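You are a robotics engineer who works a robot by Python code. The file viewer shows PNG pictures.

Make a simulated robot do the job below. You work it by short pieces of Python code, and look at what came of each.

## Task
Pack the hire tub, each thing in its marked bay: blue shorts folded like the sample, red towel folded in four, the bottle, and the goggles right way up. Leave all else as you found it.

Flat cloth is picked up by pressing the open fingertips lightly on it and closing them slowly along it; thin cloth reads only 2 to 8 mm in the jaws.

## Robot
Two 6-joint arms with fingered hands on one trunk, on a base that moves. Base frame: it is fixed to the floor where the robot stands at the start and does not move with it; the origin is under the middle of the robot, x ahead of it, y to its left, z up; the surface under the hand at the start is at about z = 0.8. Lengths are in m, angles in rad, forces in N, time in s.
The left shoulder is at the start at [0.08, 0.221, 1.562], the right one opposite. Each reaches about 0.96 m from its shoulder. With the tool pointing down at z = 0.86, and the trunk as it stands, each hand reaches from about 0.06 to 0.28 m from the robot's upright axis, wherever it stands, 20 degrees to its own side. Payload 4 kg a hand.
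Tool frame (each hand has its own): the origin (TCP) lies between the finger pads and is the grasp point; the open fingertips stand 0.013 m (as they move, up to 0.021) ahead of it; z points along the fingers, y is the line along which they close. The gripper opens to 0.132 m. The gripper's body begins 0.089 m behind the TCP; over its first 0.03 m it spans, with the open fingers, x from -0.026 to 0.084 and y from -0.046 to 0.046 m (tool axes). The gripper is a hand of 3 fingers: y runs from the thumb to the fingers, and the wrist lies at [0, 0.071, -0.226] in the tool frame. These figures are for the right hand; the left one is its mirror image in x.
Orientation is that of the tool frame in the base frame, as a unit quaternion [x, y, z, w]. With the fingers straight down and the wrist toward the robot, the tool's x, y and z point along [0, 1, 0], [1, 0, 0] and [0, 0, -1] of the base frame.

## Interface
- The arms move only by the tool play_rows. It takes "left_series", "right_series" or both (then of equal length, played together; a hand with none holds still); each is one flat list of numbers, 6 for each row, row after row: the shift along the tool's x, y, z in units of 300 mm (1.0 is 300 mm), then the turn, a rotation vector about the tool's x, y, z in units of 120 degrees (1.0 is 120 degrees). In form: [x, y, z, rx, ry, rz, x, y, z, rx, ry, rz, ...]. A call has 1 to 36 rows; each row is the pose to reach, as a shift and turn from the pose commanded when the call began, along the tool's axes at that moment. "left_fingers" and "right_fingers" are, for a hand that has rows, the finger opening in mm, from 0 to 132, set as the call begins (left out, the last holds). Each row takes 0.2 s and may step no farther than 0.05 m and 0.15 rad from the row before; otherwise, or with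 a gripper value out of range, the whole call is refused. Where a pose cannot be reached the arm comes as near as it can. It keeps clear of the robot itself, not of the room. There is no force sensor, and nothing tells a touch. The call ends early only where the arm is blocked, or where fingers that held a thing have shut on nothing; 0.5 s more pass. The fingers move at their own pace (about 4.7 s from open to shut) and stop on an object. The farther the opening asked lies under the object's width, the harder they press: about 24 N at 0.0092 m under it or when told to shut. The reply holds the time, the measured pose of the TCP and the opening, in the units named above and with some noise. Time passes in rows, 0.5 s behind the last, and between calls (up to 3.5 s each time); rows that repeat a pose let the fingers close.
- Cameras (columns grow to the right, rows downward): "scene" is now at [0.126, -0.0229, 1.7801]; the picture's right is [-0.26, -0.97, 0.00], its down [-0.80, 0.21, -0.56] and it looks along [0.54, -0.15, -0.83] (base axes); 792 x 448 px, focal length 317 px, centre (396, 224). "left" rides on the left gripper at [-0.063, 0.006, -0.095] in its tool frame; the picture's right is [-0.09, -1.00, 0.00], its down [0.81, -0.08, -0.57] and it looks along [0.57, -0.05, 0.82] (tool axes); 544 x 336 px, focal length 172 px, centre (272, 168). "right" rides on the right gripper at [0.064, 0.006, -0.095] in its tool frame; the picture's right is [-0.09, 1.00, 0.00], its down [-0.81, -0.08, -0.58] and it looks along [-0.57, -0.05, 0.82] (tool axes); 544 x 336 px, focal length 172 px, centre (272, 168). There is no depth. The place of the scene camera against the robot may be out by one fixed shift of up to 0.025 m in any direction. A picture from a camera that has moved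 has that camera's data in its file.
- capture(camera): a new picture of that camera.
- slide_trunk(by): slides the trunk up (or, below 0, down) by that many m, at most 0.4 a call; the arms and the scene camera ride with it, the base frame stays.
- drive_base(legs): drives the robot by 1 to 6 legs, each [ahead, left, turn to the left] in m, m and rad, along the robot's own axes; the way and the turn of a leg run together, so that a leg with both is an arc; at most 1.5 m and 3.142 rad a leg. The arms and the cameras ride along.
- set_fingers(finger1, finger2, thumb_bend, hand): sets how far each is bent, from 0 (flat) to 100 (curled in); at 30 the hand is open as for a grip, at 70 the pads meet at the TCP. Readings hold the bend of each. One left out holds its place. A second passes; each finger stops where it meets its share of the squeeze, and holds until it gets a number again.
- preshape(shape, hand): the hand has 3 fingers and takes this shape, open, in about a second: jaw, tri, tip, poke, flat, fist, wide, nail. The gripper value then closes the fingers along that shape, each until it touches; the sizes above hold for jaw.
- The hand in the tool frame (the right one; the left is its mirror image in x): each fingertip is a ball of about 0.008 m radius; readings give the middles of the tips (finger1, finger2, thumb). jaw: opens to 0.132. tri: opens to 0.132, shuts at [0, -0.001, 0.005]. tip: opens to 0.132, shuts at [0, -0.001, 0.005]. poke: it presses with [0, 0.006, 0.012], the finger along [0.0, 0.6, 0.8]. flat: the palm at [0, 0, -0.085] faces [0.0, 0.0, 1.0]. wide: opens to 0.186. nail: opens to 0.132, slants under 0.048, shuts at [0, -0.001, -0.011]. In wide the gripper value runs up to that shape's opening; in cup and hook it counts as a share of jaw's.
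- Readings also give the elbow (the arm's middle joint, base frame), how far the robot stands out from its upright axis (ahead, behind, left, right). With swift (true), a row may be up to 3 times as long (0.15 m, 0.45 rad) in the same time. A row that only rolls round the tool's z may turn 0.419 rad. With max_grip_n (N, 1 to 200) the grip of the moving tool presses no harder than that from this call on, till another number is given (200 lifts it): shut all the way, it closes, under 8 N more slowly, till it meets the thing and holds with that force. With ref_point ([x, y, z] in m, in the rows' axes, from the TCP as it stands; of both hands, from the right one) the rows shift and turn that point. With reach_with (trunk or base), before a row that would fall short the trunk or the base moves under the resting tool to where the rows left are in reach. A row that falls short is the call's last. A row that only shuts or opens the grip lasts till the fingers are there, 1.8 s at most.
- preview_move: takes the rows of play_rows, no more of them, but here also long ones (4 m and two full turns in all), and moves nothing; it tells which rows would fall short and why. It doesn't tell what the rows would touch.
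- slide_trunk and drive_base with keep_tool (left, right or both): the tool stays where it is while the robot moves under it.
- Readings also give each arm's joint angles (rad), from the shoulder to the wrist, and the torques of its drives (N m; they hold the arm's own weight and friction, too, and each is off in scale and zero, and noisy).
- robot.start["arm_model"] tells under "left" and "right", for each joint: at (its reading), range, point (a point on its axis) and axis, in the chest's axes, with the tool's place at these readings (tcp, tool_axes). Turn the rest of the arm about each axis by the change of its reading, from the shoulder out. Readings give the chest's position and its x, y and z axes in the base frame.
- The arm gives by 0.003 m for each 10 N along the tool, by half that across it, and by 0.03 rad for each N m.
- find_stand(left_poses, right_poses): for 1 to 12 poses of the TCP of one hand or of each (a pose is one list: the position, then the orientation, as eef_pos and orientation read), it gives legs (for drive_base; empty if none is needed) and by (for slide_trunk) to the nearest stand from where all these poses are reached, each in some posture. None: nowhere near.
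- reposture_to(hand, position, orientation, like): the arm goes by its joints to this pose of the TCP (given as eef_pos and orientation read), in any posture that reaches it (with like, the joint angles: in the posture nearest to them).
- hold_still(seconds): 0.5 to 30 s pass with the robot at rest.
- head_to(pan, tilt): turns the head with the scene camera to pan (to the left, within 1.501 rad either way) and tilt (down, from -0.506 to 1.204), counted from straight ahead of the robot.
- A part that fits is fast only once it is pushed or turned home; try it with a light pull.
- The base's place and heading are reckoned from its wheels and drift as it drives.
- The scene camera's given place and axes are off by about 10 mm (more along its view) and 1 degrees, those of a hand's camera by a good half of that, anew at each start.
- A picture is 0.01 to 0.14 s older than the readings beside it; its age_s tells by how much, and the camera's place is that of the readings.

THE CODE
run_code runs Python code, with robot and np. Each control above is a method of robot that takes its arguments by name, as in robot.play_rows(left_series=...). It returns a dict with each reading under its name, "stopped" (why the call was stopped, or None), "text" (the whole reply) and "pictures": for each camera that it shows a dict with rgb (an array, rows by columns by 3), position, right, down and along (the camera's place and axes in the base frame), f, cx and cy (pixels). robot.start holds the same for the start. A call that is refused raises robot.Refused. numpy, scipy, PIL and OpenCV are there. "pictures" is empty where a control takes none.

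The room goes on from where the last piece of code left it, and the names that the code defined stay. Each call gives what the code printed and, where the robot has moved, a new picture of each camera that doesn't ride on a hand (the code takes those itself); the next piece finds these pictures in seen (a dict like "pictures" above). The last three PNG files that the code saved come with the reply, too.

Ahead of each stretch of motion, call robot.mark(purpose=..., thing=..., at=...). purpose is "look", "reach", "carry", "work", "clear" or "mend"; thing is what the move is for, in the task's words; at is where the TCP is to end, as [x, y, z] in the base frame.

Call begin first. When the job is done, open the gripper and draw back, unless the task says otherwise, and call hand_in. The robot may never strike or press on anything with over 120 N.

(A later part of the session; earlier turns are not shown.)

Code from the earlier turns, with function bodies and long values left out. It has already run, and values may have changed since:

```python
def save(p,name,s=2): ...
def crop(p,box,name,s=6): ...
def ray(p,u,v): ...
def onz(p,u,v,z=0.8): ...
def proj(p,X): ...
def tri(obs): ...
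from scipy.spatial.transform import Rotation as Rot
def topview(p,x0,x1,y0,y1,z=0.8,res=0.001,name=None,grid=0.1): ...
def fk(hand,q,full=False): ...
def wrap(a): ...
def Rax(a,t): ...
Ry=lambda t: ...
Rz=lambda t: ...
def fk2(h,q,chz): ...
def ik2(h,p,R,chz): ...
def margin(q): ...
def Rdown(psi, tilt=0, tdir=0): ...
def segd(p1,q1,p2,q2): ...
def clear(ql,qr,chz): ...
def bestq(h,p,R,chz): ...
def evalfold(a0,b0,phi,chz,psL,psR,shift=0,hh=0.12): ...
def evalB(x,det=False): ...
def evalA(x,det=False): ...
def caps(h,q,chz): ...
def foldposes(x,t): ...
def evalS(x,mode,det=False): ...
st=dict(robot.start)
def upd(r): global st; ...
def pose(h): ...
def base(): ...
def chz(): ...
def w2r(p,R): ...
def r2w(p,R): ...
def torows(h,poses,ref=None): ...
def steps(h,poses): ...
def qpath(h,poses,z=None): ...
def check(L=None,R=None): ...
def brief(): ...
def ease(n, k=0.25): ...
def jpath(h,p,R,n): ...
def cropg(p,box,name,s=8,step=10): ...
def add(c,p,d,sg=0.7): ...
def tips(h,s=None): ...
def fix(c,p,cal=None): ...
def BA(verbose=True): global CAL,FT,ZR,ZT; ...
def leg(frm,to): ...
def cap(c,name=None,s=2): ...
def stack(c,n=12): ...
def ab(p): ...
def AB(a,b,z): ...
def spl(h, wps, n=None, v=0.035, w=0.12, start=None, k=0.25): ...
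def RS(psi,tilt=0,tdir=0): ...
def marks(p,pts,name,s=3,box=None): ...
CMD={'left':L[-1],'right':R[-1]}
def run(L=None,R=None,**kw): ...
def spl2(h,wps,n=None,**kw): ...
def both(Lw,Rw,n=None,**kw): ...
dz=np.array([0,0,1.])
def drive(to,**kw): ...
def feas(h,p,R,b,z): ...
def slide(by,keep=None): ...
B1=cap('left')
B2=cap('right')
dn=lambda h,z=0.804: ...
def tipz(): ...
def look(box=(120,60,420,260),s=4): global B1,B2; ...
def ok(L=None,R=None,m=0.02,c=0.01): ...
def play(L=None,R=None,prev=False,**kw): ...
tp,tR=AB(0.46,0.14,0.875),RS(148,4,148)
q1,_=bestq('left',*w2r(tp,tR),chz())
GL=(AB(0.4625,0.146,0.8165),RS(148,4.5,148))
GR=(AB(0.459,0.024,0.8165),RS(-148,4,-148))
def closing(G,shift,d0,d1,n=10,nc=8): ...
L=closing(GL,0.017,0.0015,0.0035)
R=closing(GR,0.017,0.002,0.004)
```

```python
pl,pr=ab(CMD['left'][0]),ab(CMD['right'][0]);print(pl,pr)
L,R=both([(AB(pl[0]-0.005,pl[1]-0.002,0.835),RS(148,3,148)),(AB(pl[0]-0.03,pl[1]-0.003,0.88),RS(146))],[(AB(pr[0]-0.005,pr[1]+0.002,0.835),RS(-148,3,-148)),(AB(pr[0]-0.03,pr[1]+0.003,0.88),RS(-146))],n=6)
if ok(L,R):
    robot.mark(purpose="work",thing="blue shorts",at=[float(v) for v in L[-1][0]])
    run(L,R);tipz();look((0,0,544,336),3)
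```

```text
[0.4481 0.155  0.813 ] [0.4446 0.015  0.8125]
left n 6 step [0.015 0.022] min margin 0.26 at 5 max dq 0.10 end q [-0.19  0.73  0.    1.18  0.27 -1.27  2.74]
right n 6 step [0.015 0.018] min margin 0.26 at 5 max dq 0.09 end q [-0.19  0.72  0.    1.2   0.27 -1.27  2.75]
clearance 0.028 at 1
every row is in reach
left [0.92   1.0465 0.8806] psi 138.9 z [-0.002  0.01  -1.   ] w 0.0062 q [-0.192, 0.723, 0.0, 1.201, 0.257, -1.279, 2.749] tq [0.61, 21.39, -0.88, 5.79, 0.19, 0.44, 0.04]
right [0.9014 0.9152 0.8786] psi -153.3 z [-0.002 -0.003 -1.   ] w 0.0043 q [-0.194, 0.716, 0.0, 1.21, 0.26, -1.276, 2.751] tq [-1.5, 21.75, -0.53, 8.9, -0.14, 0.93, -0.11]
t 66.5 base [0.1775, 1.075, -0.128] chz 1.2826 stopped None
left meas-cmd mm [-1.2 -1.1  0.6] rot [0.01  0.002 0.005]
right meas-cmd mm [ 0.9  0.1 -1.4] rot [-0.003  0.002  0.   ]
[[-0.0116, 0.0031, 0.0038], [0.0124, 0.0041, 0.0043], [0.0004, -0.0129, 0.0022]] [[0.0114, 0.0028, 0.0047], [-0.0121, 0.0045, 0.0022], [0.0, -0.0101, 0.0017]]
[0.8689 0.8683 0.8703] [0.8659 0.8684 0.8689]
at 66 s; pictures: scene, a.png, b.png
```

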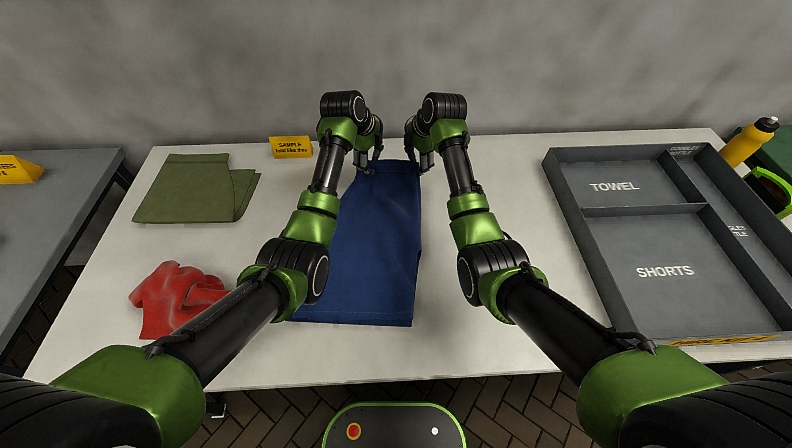

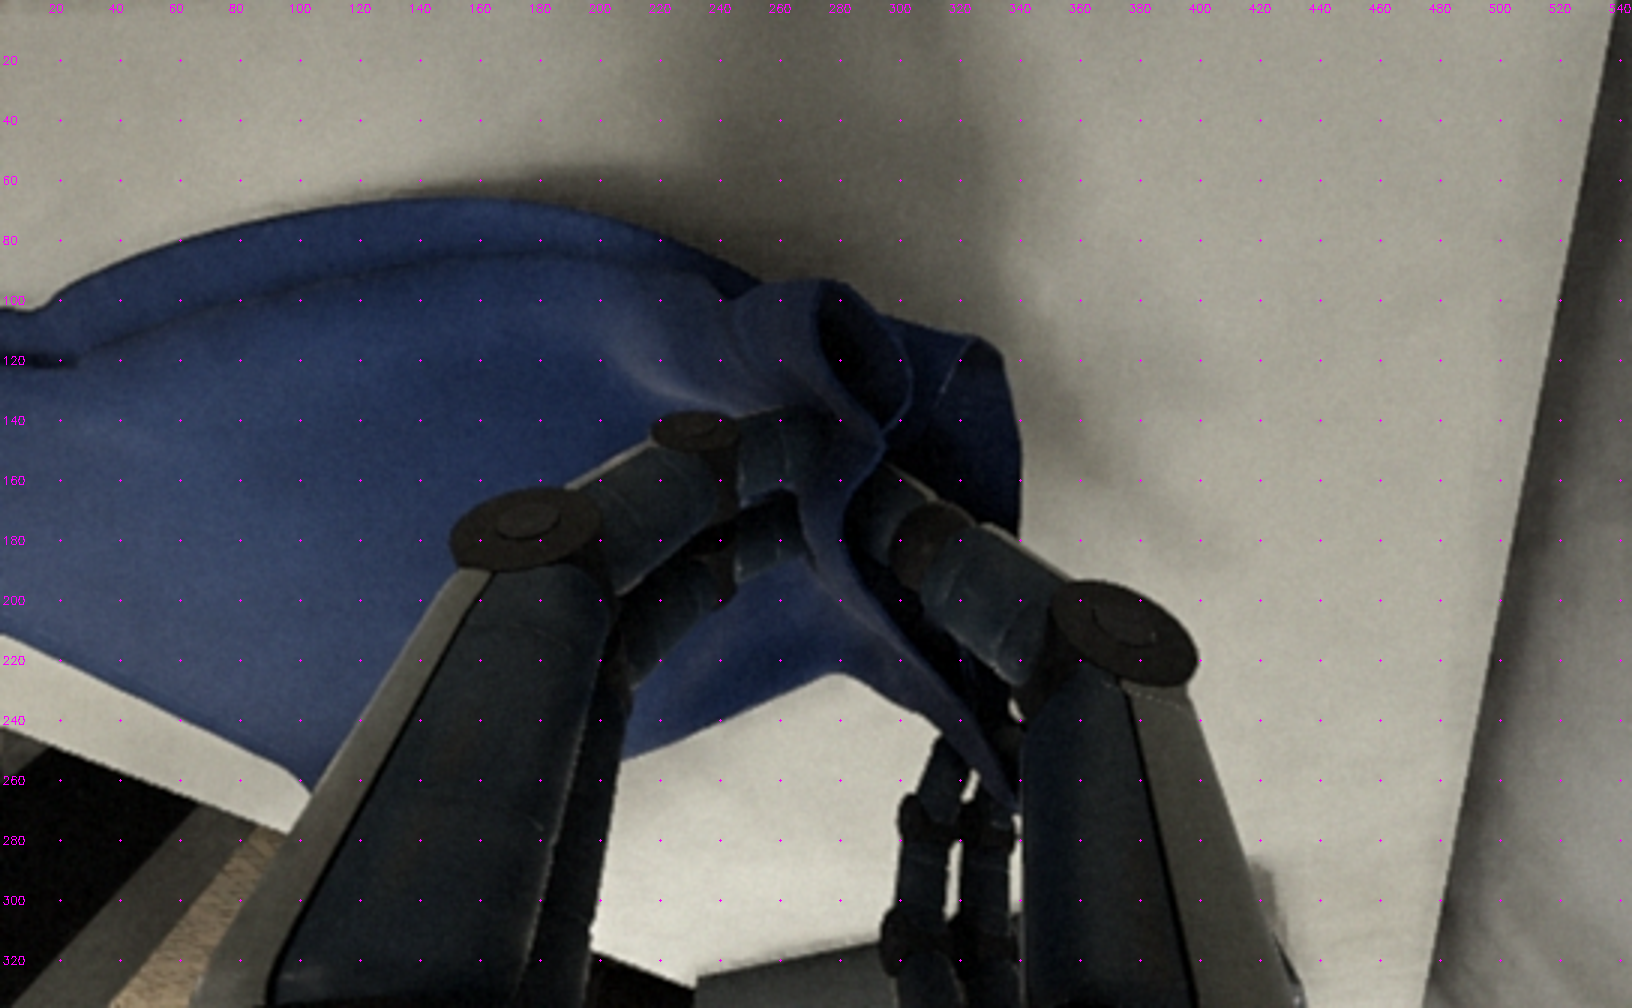

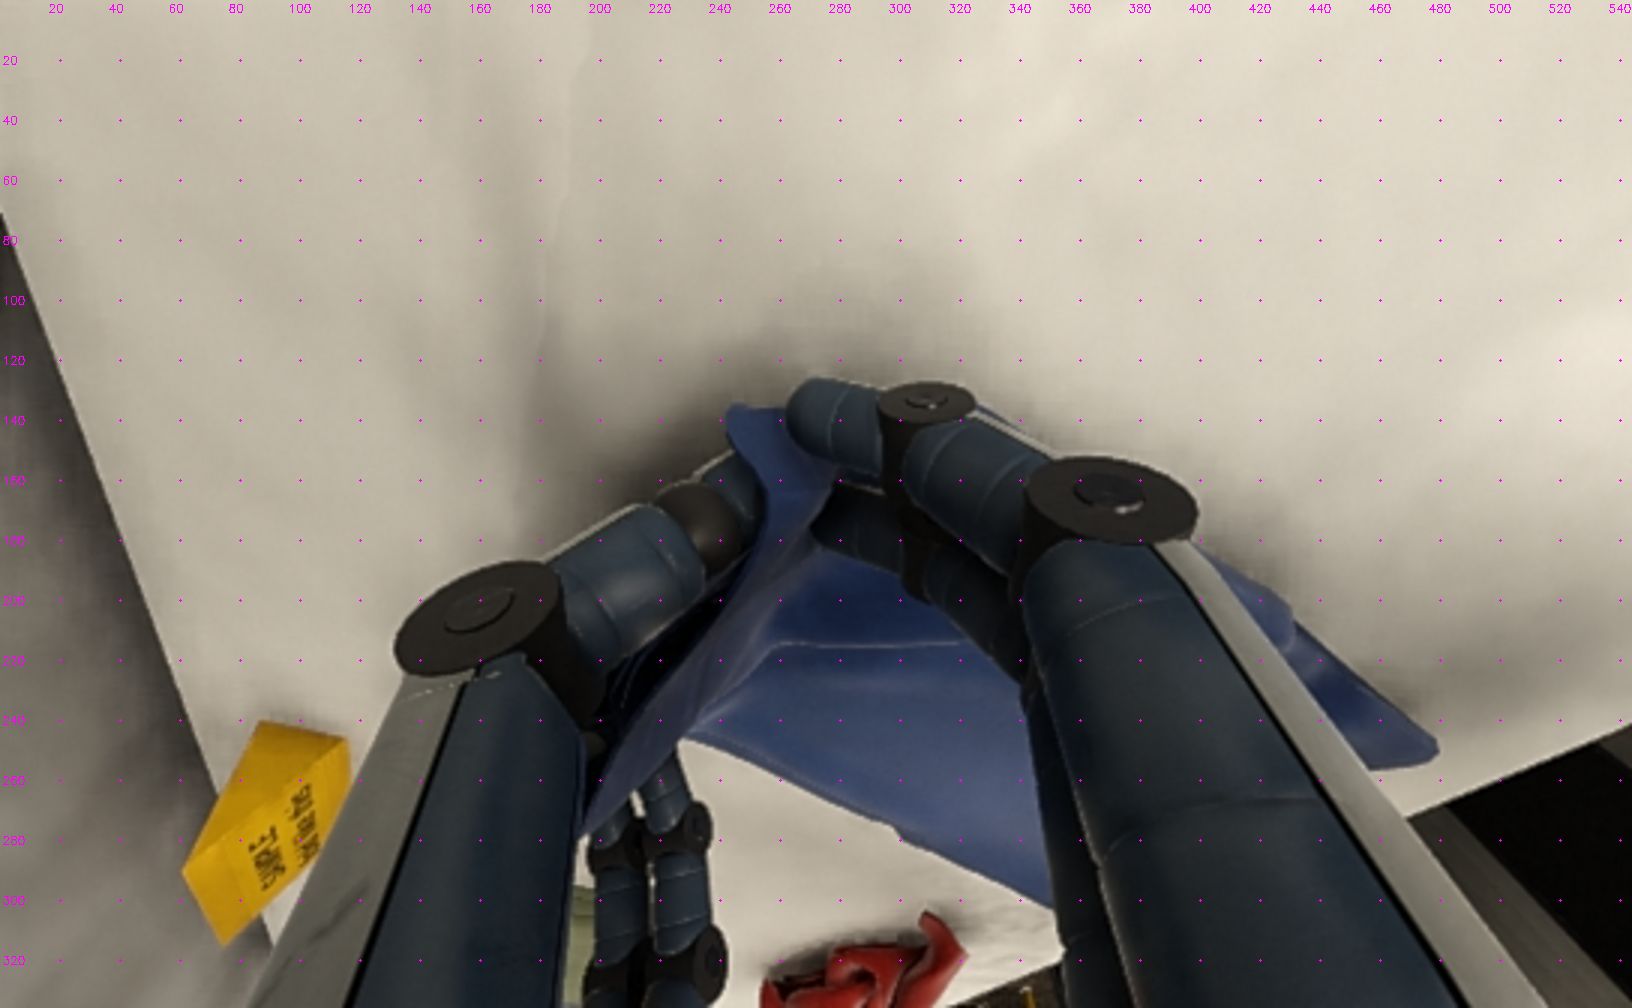

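```python
old=[AB(0.49,0.181,0.81),AB(0.49,0.13,0.805),AB(0.487,0.08,0.805),AB(0.44,0.182,0.808)]
for X in old: print(proj(B1,X),proj(B2,X))
def gam(p,g=0.55): q=dict(p);q['rgb']=(255*(p['rgb']/255.)**g).astype(np.uint8);return q
S11=stack('scene',4);B1=stack('left',6);B2=stack('right',6)
marks(gam(S11),old,'c.png',9,(330,120,460,220));marks(gam(B1),old,'a.png',6,(200,70,400,290));marks(gam(B2),old,'b.png',6,(140,120,320,310))
```

```text
[332.2907  50.639 ] [162.0072 200.6152]
[346.7027 107.0624] [171.0704 170.5271]
[355.5766 148.8254] [182.9785 137.3105]
[275.5283  82.3046] [200.4016 212.2641]
at 66 s; pictures: c.png, a.png, b.png
```

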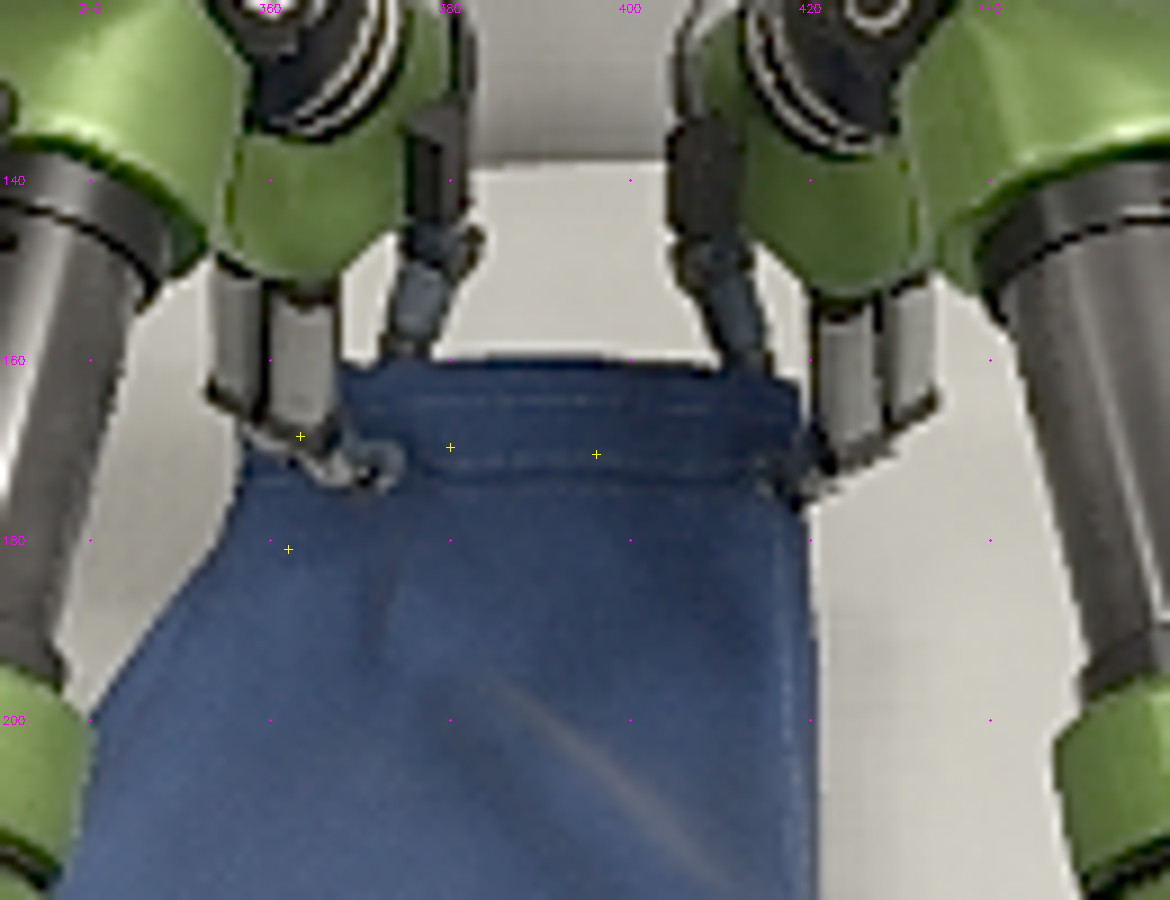

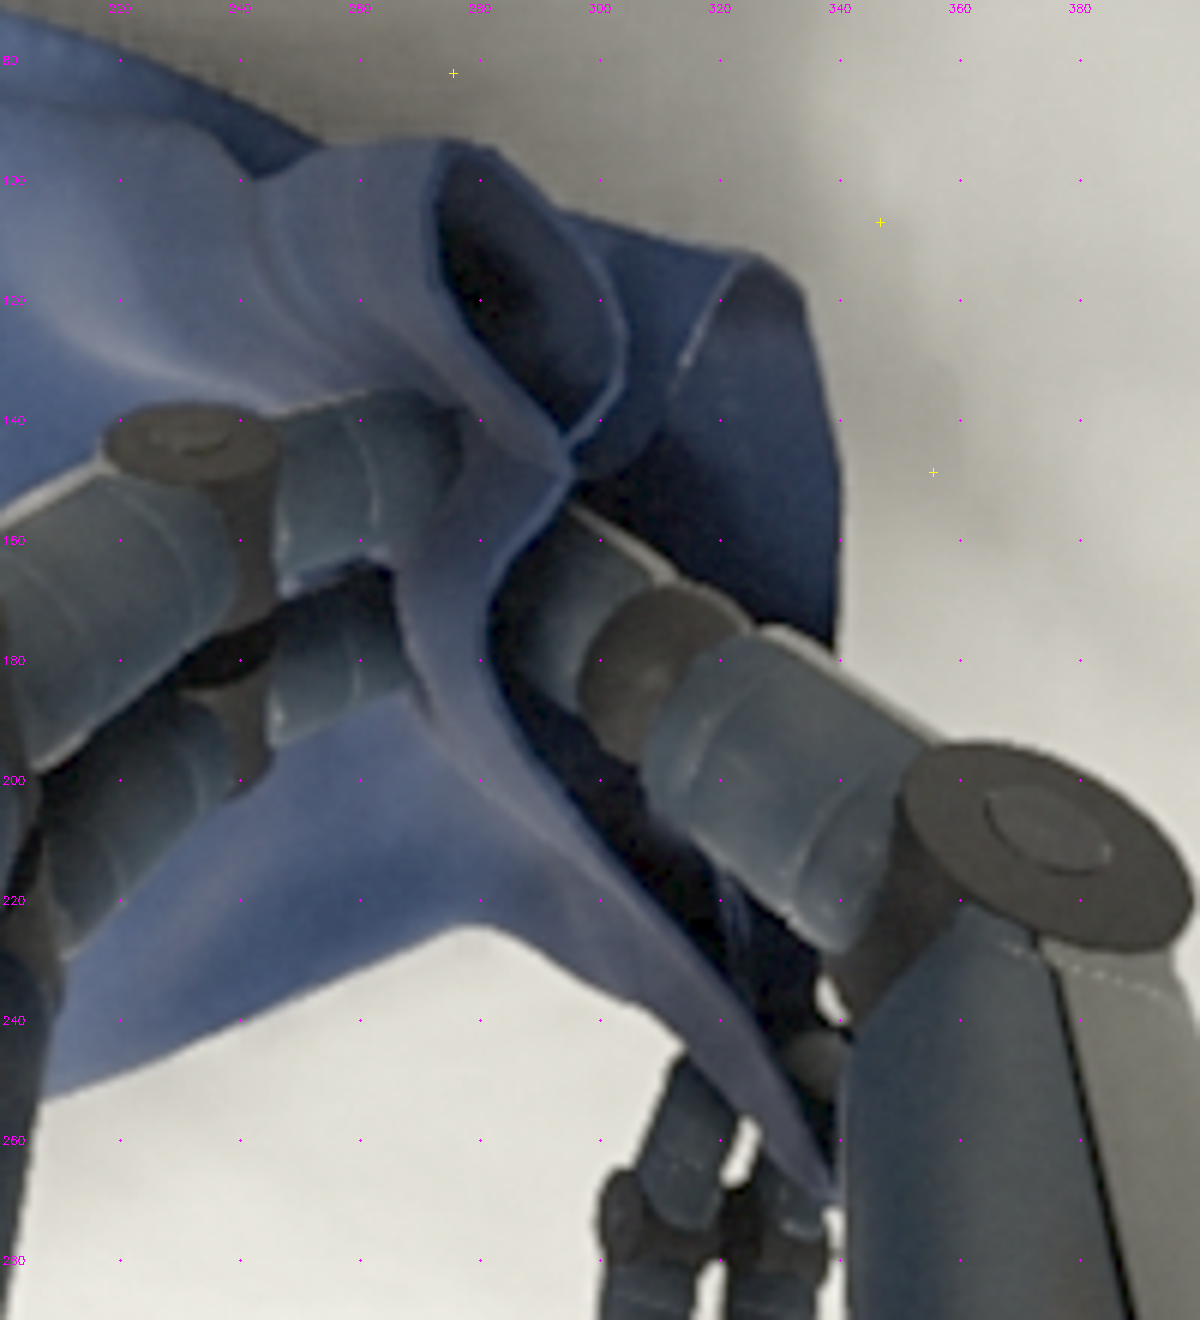

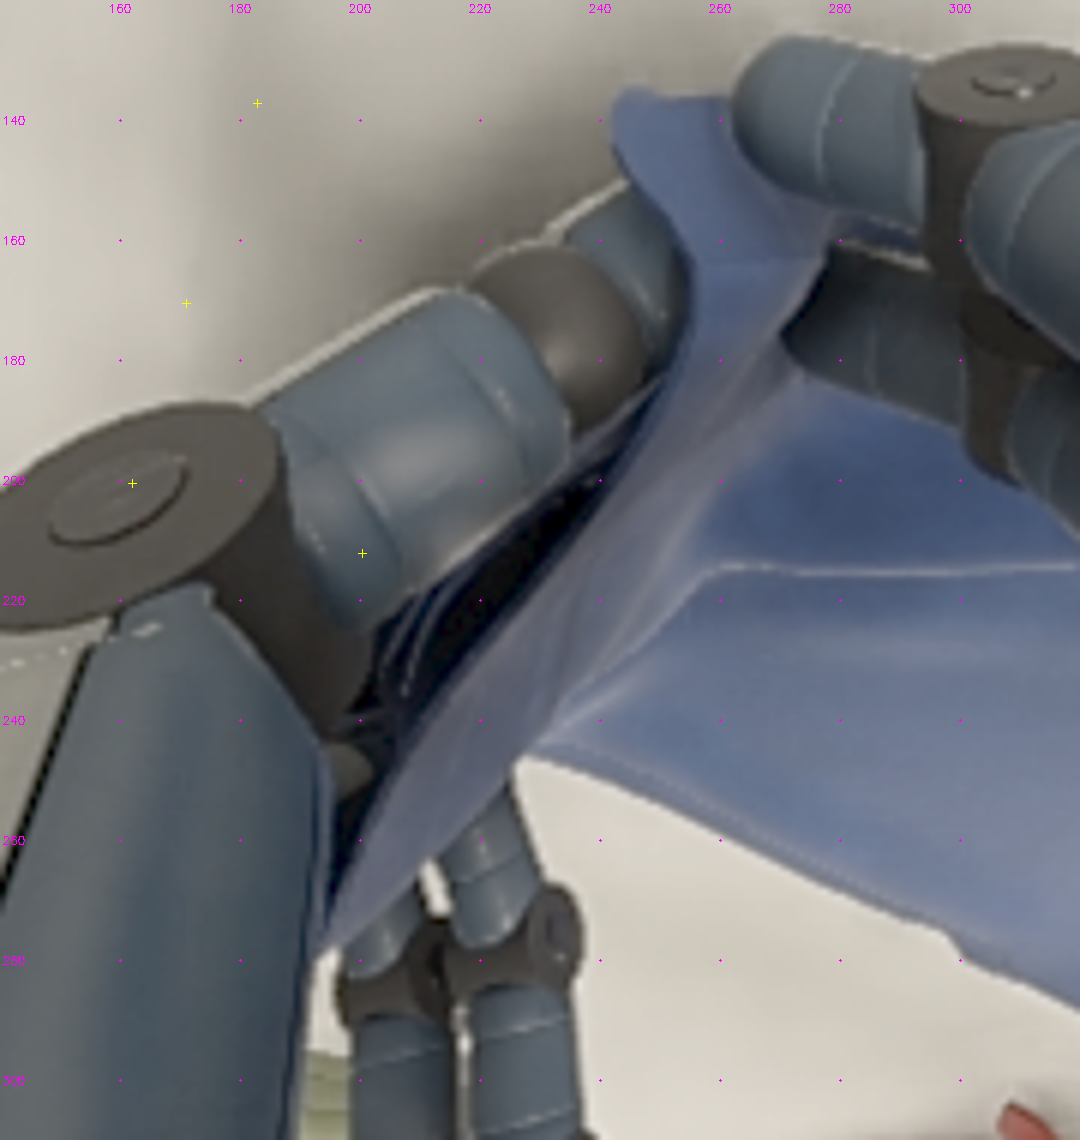

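```python
S11=cap('scene');print('hem',ab(onz(S11,286.5,321,0.808)),ab(onz(S11,412,326.5,0.806)))
pl,pr=ab(CMD['left'][0]),ab(CMD['right'][0])
W=[(0.335,0.95,143,5,0.003),(0.23,0.985,138,12,0.007),(0.115,0.945,133,12,0.011),(0.035,0.87,128,8,0.014),(0.012,0.84,126,5,0.015)]
L,R=both([(AB(a+0.002,pl[1]+db,z),RS(ps,tl,0)) for a,z,ps,tl,db in W],[(AB(a-0.002,pr[1]+db,z),RS(-ps,tl,0)) for a,z,ps,tl,db in W],n=24)
print([q.round(2) for q in qpath('left',L)[0][::4]]);print(min(fk2('left',q,chz())[2][2] for q in qpath('left',L)[0]))
good=ok(L,R)
if good:
    robot.mark(purpose="work",thing="blue shorts",at=[float(v) for v in L[-1][0]])
    run(L,R);look((0,0,544,336),3);S12=cap('scene');marks(gam(S12,0.7),[],'c.png',5,(270,190,520,420))
```

```text
hem [0.0186 0.323  0.808 ] [0.0085 0.043  0.806 ]
[array([-0.19,  0.71,  0.  ,  1.23,  0.27, -1.29,  2.74]), array([-0.2 ,  0.59,  0.  ,  1.59,  0.26, -1.47,  2.77]), array([-0.23,  0.43,  0.  ,  2.01,  0.26, -1.64,  2.77]), array([-0.28,  0.22,  0.  ,  2.32,  0.27, -1.71,  2.75]), array([-0.34, -0.05,  0.  ,  2.5 ,  0.27, -1.64,  2.72]), array([-0.38, -0.31,  0.  ,  2.51,  0.29, -1.47,  2.66])]
0.90572737215561
left n 24 step [0.025 0.032] min margin 0.04 at 18 max dq 0.11 end q [-0.39 -0.38  0.    2.48  0.32 -1.42  2.63]
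right n 24 step [0.025 0.032] min margin 0.06 at 18 max dq 0.11 end q [-0.53 -0.34  0.    2.46  0.23 -1.4   2.75]
clearance 0.034 at 8
every row is in reach
left [0.521  1.1125 0.8414] psi 119.0 z [ 0.085 -0.009 -0.996] w 0.0062 q [-0.4, -0.372, 0.0, 2.482, 0.311, -1.422, 2.644] tq [0.6, 2.15, -0.79, 5.11, 0.24, 0.45, 0.01]
right [0.5016 0.9821 0.8399] psi -133.3 z [ 0.089 -0.009 -0.996] w 0.0042 q [-0.532, -0.34, 0.0, 2.454, 0.227, -1.393, 2.752] tq [-1.43, 1.44, -0.47, 8.6, -0.19, 0.66, 0.02]
t 72.5 base [0.1775, 1.075, -0.128] chz 1.2826 stopped None
left meas-cmd mm [-1.4 -1.8  1.4] rot [0.002 0.002 0.008]
right meas-cmd mm [ 0.4  0.2 -0.1] rot [ 0.002 -0.002  0.   ]
at 73 s; pictures: scene, a.png, b.png, c.png
```

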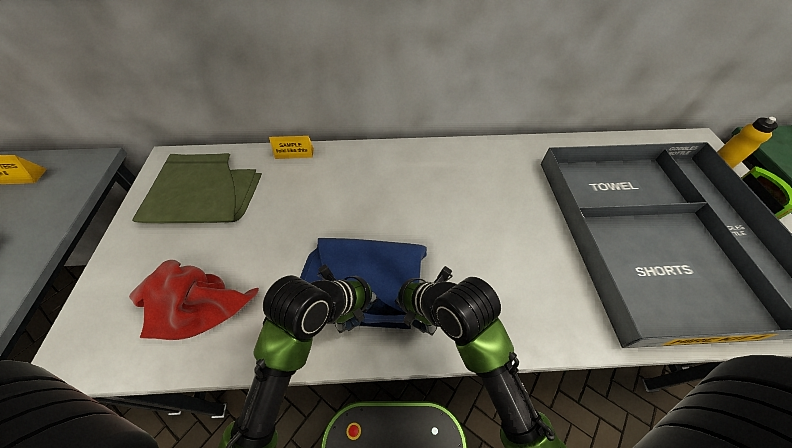

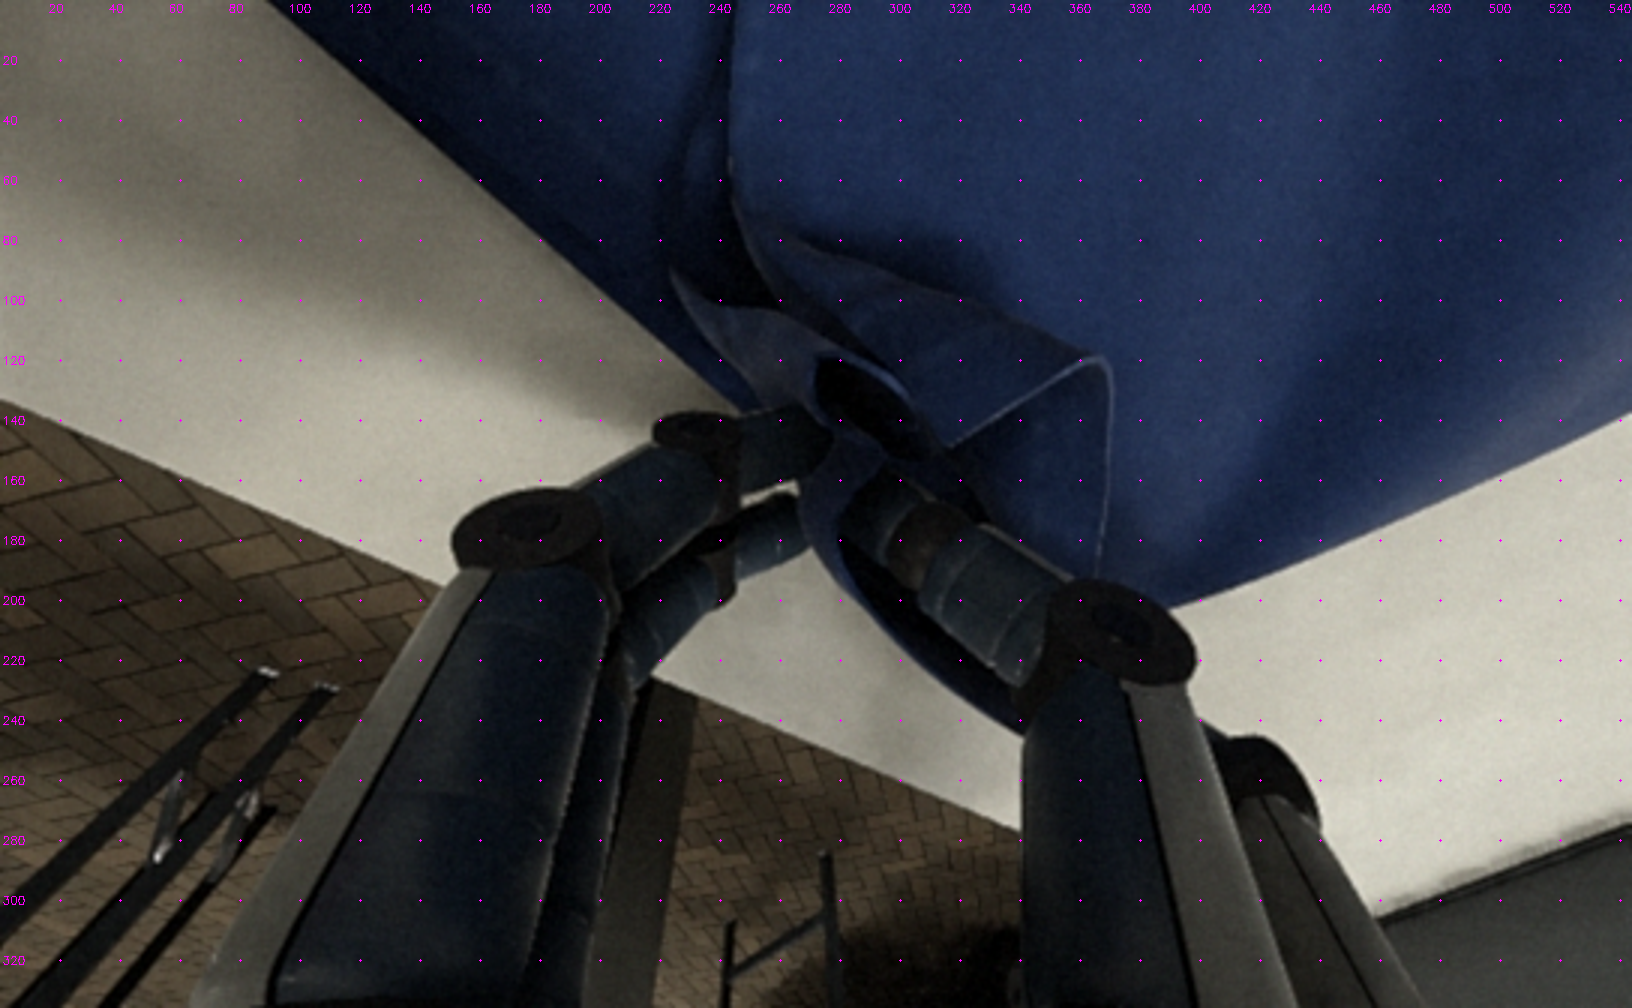

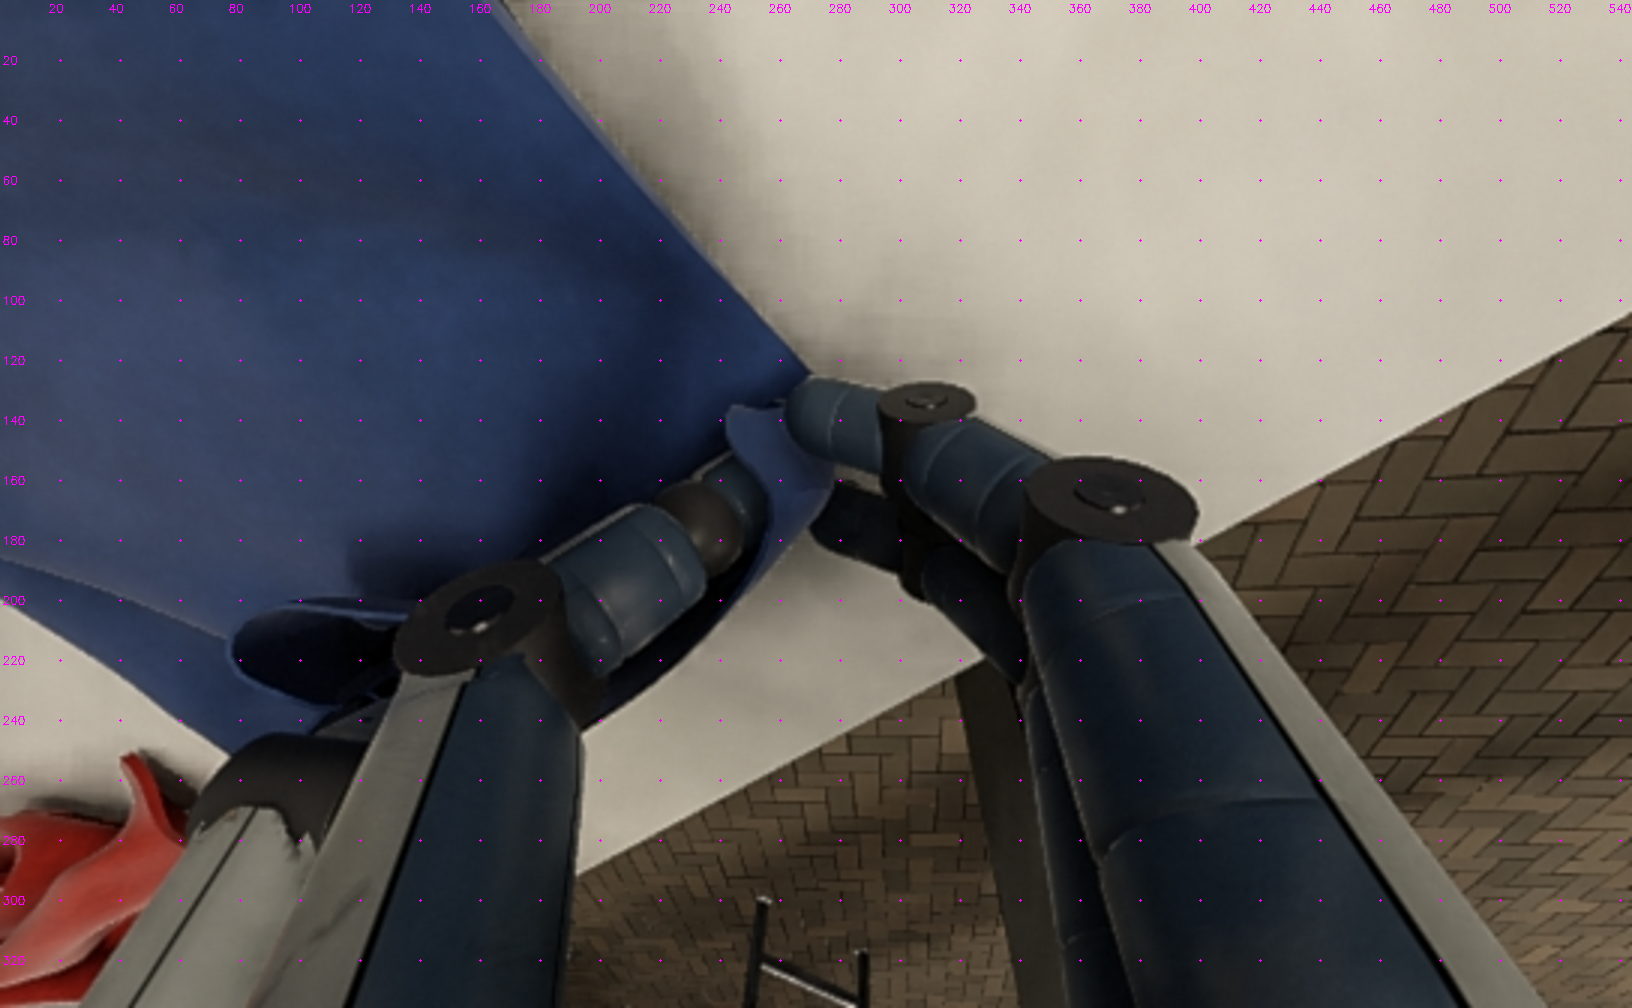

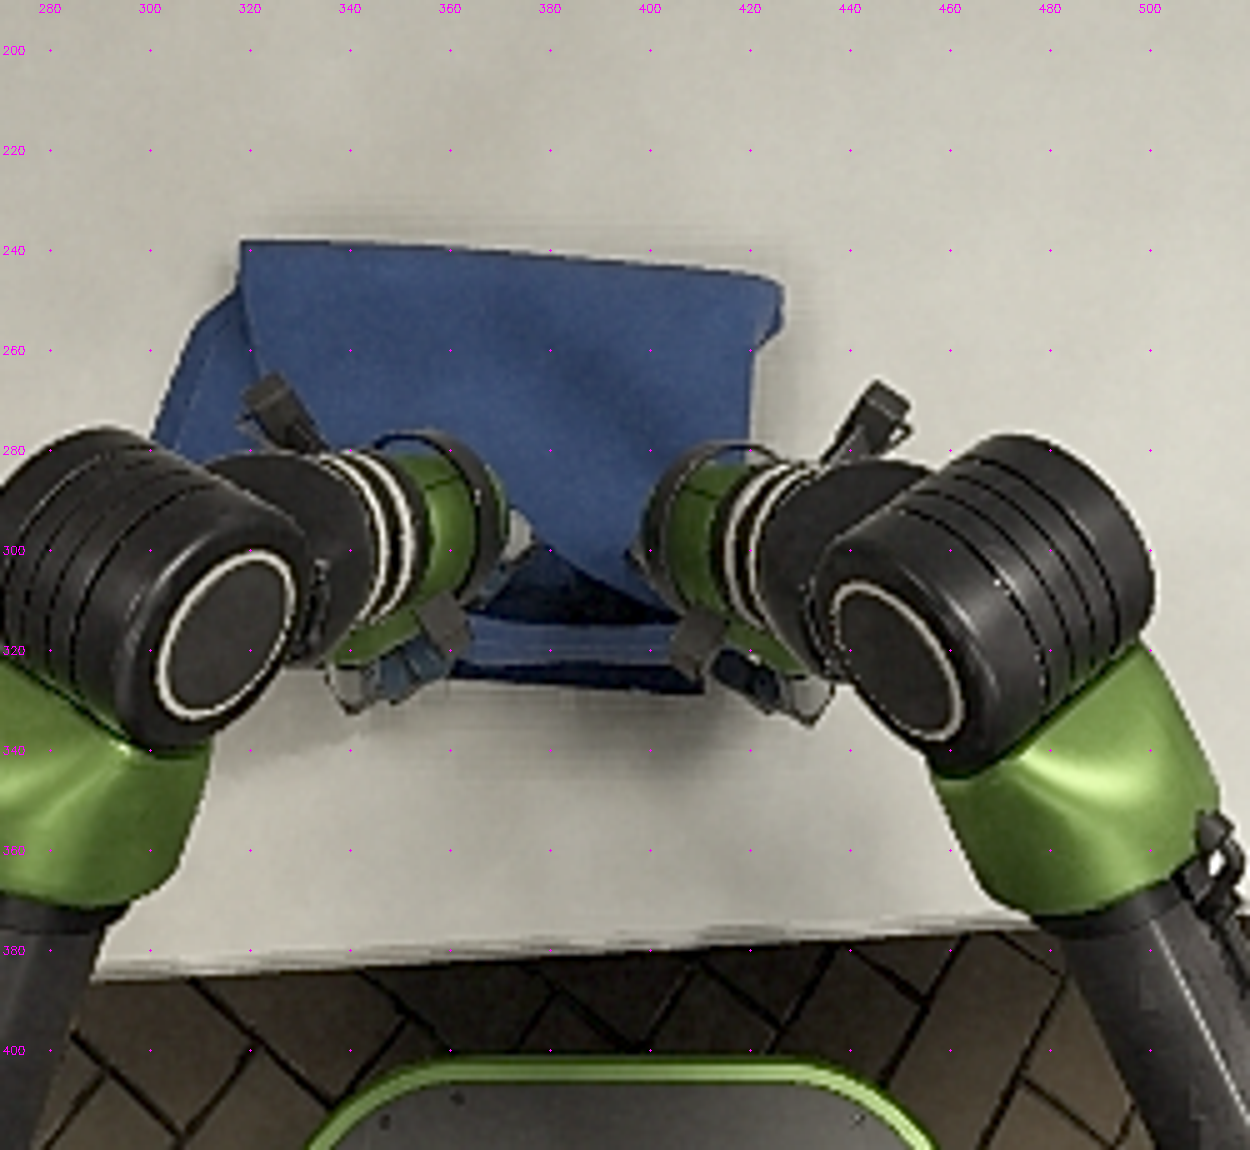

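```python
print('fold',ab(onz(S12,318,238,0.82)),ab(onz(S12,424,245.5,0.82)),'hem',ab(onz(S12,411,328.5,0.806)),ab(onz(S12,360,325.5,0.806)))
pl,pr=ab(CMD['left'][0]),ab(CMD['right'][0])
Lw=[(AB(-0.005,pl[1]+0.003,0.834),RS(124,2,0)),(AB(-0.05,pl[1]+0.012,0.829),RS(118,0,0)),(AB(-0.052,pl[1]+0.03,0.85),RS(118,0,0)),(AB(0.0,pl[1]+0.08,0.9),RS(122,0,0)),(AB(0.1,0.29,0.91),RS(130,0,0))]
Rw=[(AB(-0.008,pr[1],0.833),RS(-124,2,0)),(AB(-0.05,pr[1]-0.006,0.828),RS(-118,0,0)),(AB(-0.052,pr[1]-0.02,0.85),RS(-118,0,0)),(AB(0.0,pr[1]-0.05,0.9),RS(-122,0,0)),(AB(0.1,-0.06,0.91),RS(-130,0,0))]
L1,R1=both(Lw[:2],Rw[:2],n=9,k=0.15)
L=[CMD['left']]*2+L1+spl('left',Lw[2:],10,start=L1[-1],k=0.15);R=[CMD['right']]*2+R1+spl('right',Rw[2:],10,start=R1[-1],k=0.15)
if ok(L,R,m=0.01):
    robot.mark(purpose="clear",thing="blue shorts",at=[float(v) for v in L[-1][0]])
    run(L,R,lf=40,rf=40);look((0,0,544,336),3);S12=stack('scene',4);marks(gam(S12,0.7),[],'c.png',5,(270,190,520,420))
```

```text
fold [0.2289 0.2816 0.82  ] [0.208 0.008 0.82 ] hem [0.0019 0.0452 0.806 ] [0.0079 0.1586 0.806 ]
left n 21 step [0.028 0.031] min margin -0.09 at 13 max dq 0.10 end q [ 0.13  0.01  0.    2.39  0.61 -1.91  2.49]
right n 21 step [0.026 0.03 ] min margin -0.06 at 13 max dq 0.09 end q [-0.07  0.01  0.    2.4   0.5  -1.84  2.62]
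clearance 0.034 at 0
left hand would fall short: row 12, 13, 14, 15, 16, 17, 18 (row 12: joint 3 at its end (1 is at the shoulder); short by 0.008 m and 0.0 rad; another posture of the arm reaches the last pose; with reach_with the robot looks for a place from which the rows are in reach)
right hand would fall short: row 13, 14, 15, 16, 17 (row 13: joint 3 at its end (1 is at the shoulder); short by 0.014 m and 0.0 rad; another posture of the arm reaches the last pose; with reach_with the robot looks for a place from which the rows are in reach)
at 73 s; pictures: scene
```

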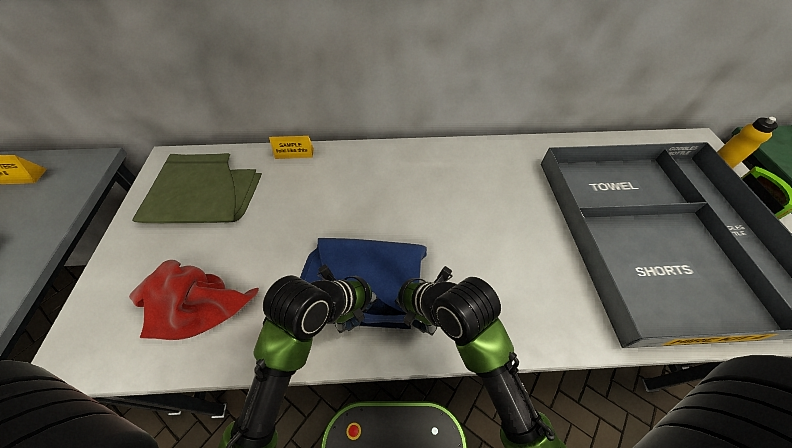

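```python
Lw=[(AB(-0.005,pl[1]+0.003,0.835),RS(125,0,180)),(AB(-0.052,pl[1]+0.012,0.831),RS(122,10,180)),(AB(-0.058,pl[1]+0.03,0.85),RS(122,14,180)),(AB(0.0,pl[1]+0.08,0.885),RS(125,8,180)),(AB(0.09,0.31,0.89),RS(132,0,0))]
Rw=[(AB(-0.008,pr[1],0.834),RS(-125,0,180)),(AB(-0.054,pr[1]-0.006,0.83),RS(-122,10,180)),(AB(-0.06,pr[1]-0.02,0.85),RS(-122,14,180)),(AB(0.0,pr[1]-0.05,0.885),RS(-125,8,180)),(AB(0.09,-0.05,0.89),RS(-132,0,0))]
L1,R1=both(Lw[:2],Rw[:2],n=9,k=0.15)
L=[CMD['left']]*2+L1+spl('left',Lw[2:],10,start=L1[-1],k=0.15);R=[CMD['right']]*2+R1+spl('right',Rw[2:],10,start=R1[-1],k=0.15)
if ok(L,R,m=0.01):
    robot.mark(purpose="clear",thing="blue shorts",at=[float(v) for v in L[-1][0]])
    run(L,R,lf=40,rf=40);look((0,0,544,336),3);S12=stack('scene',4);marks(gam(S12,0.7),[],'c.png',5,(270,190,520,420))
```

```text
left n 21 step [0.028 0.041] min margin -0.00 at 13 max dq 0.09 end q [ 0.2  -0.05  0.    2.39  0.62 -1.87  2.43]
right n 21 step [0.025 0.042] min margin 0.03 at 13 max dq 0.08 end q [-0.12 -0.06  0.    2.4   0.45 -1.76  2.64]
clearance 0.034 at 0
every row is in reach
at 73 s; pictures: scene
```

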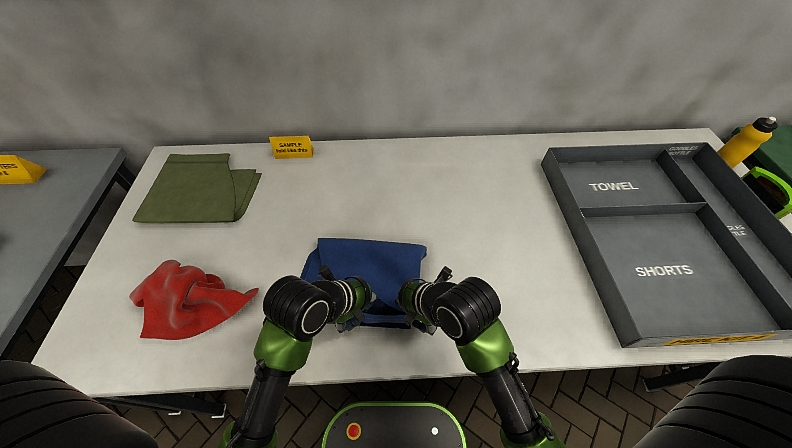

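```python
Lw[1]=(Lw[1][0]+[0,0,0.0005],RS(122,12,180));Lw[2]=(Lw[2][0],RS(122,17,180));Lw[3]=(Lw[3][0],RS(125,10,180))
L1,R1=both(Lw[:2],Rw[:2],n=9,k=0.15)
L=[CMD['left']]*2+L1+spl('left',Lw[2:],10,start=L1[-1],k=0.15);R=[CMD['right']]*2+R1+spl('right',Rw[2:],10,start=R1[-1],k=0.15)
if ok(L,R,m=0.01):
    robot.mark(purpose="clear",thing="blue shorts",at=[float(v) for v in L[-1][0]])
    run(L,R,lf=40,rf=40);look((0,0,544,336),3);S12=stack('scene',4);marks(gam(S12,0.7),[],'c.png',5,(270,190,520,420))
```

```text
left n 21 step [0.028 0.047] min margin 0.02 at 13 max dq 0.09 end q [ 0.2  -0.05  0.    2.39  0.62 -1.87  2.43]
right n 21 step [0.025 0.042] min margin 0.03 at 13 max dq 0.08 end q [-0.12 -0.06  0.    2.4   0.45 -1.76  2.64]
clearance 0.034 at 0
every row is in reach
left [0.6149 1.2447 0.8912] psi 124.6 z [-0.003  0.001 -1.   ] w 0.0395 q [0.194, -0.049, 0.0, 2.393, 0.616, -1.878, 2.44] tq [0.86, 7.1, -0.95, 4.73, 0.22, 0.42, -0.02]
right [0.5704 0.8896 0.8898] psi -139.5 z [-0.008  0.002 -1.   ] w 0.0404 q [-0.122, -0.056, 0.0, 2.395, 0.442, -1.759, 2.648] tq [-1.83, 6.47, -0.05, 7.6, -0.18, 0.79, -0.15]
t 77.8 base [0.1775, 1.075, -0.128] chz 1.2826 stopped None
left meas-cmd mm [-1.2 -1.6  1.2] rot [ 0.001  0.003 -0.001]
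right meas-cmd mm [ 0.5  0.3 -0.2] rot [ 0.002  0.008 -0.003]
at 78 s; pictures: scene, a.png, b.png, c.png
```

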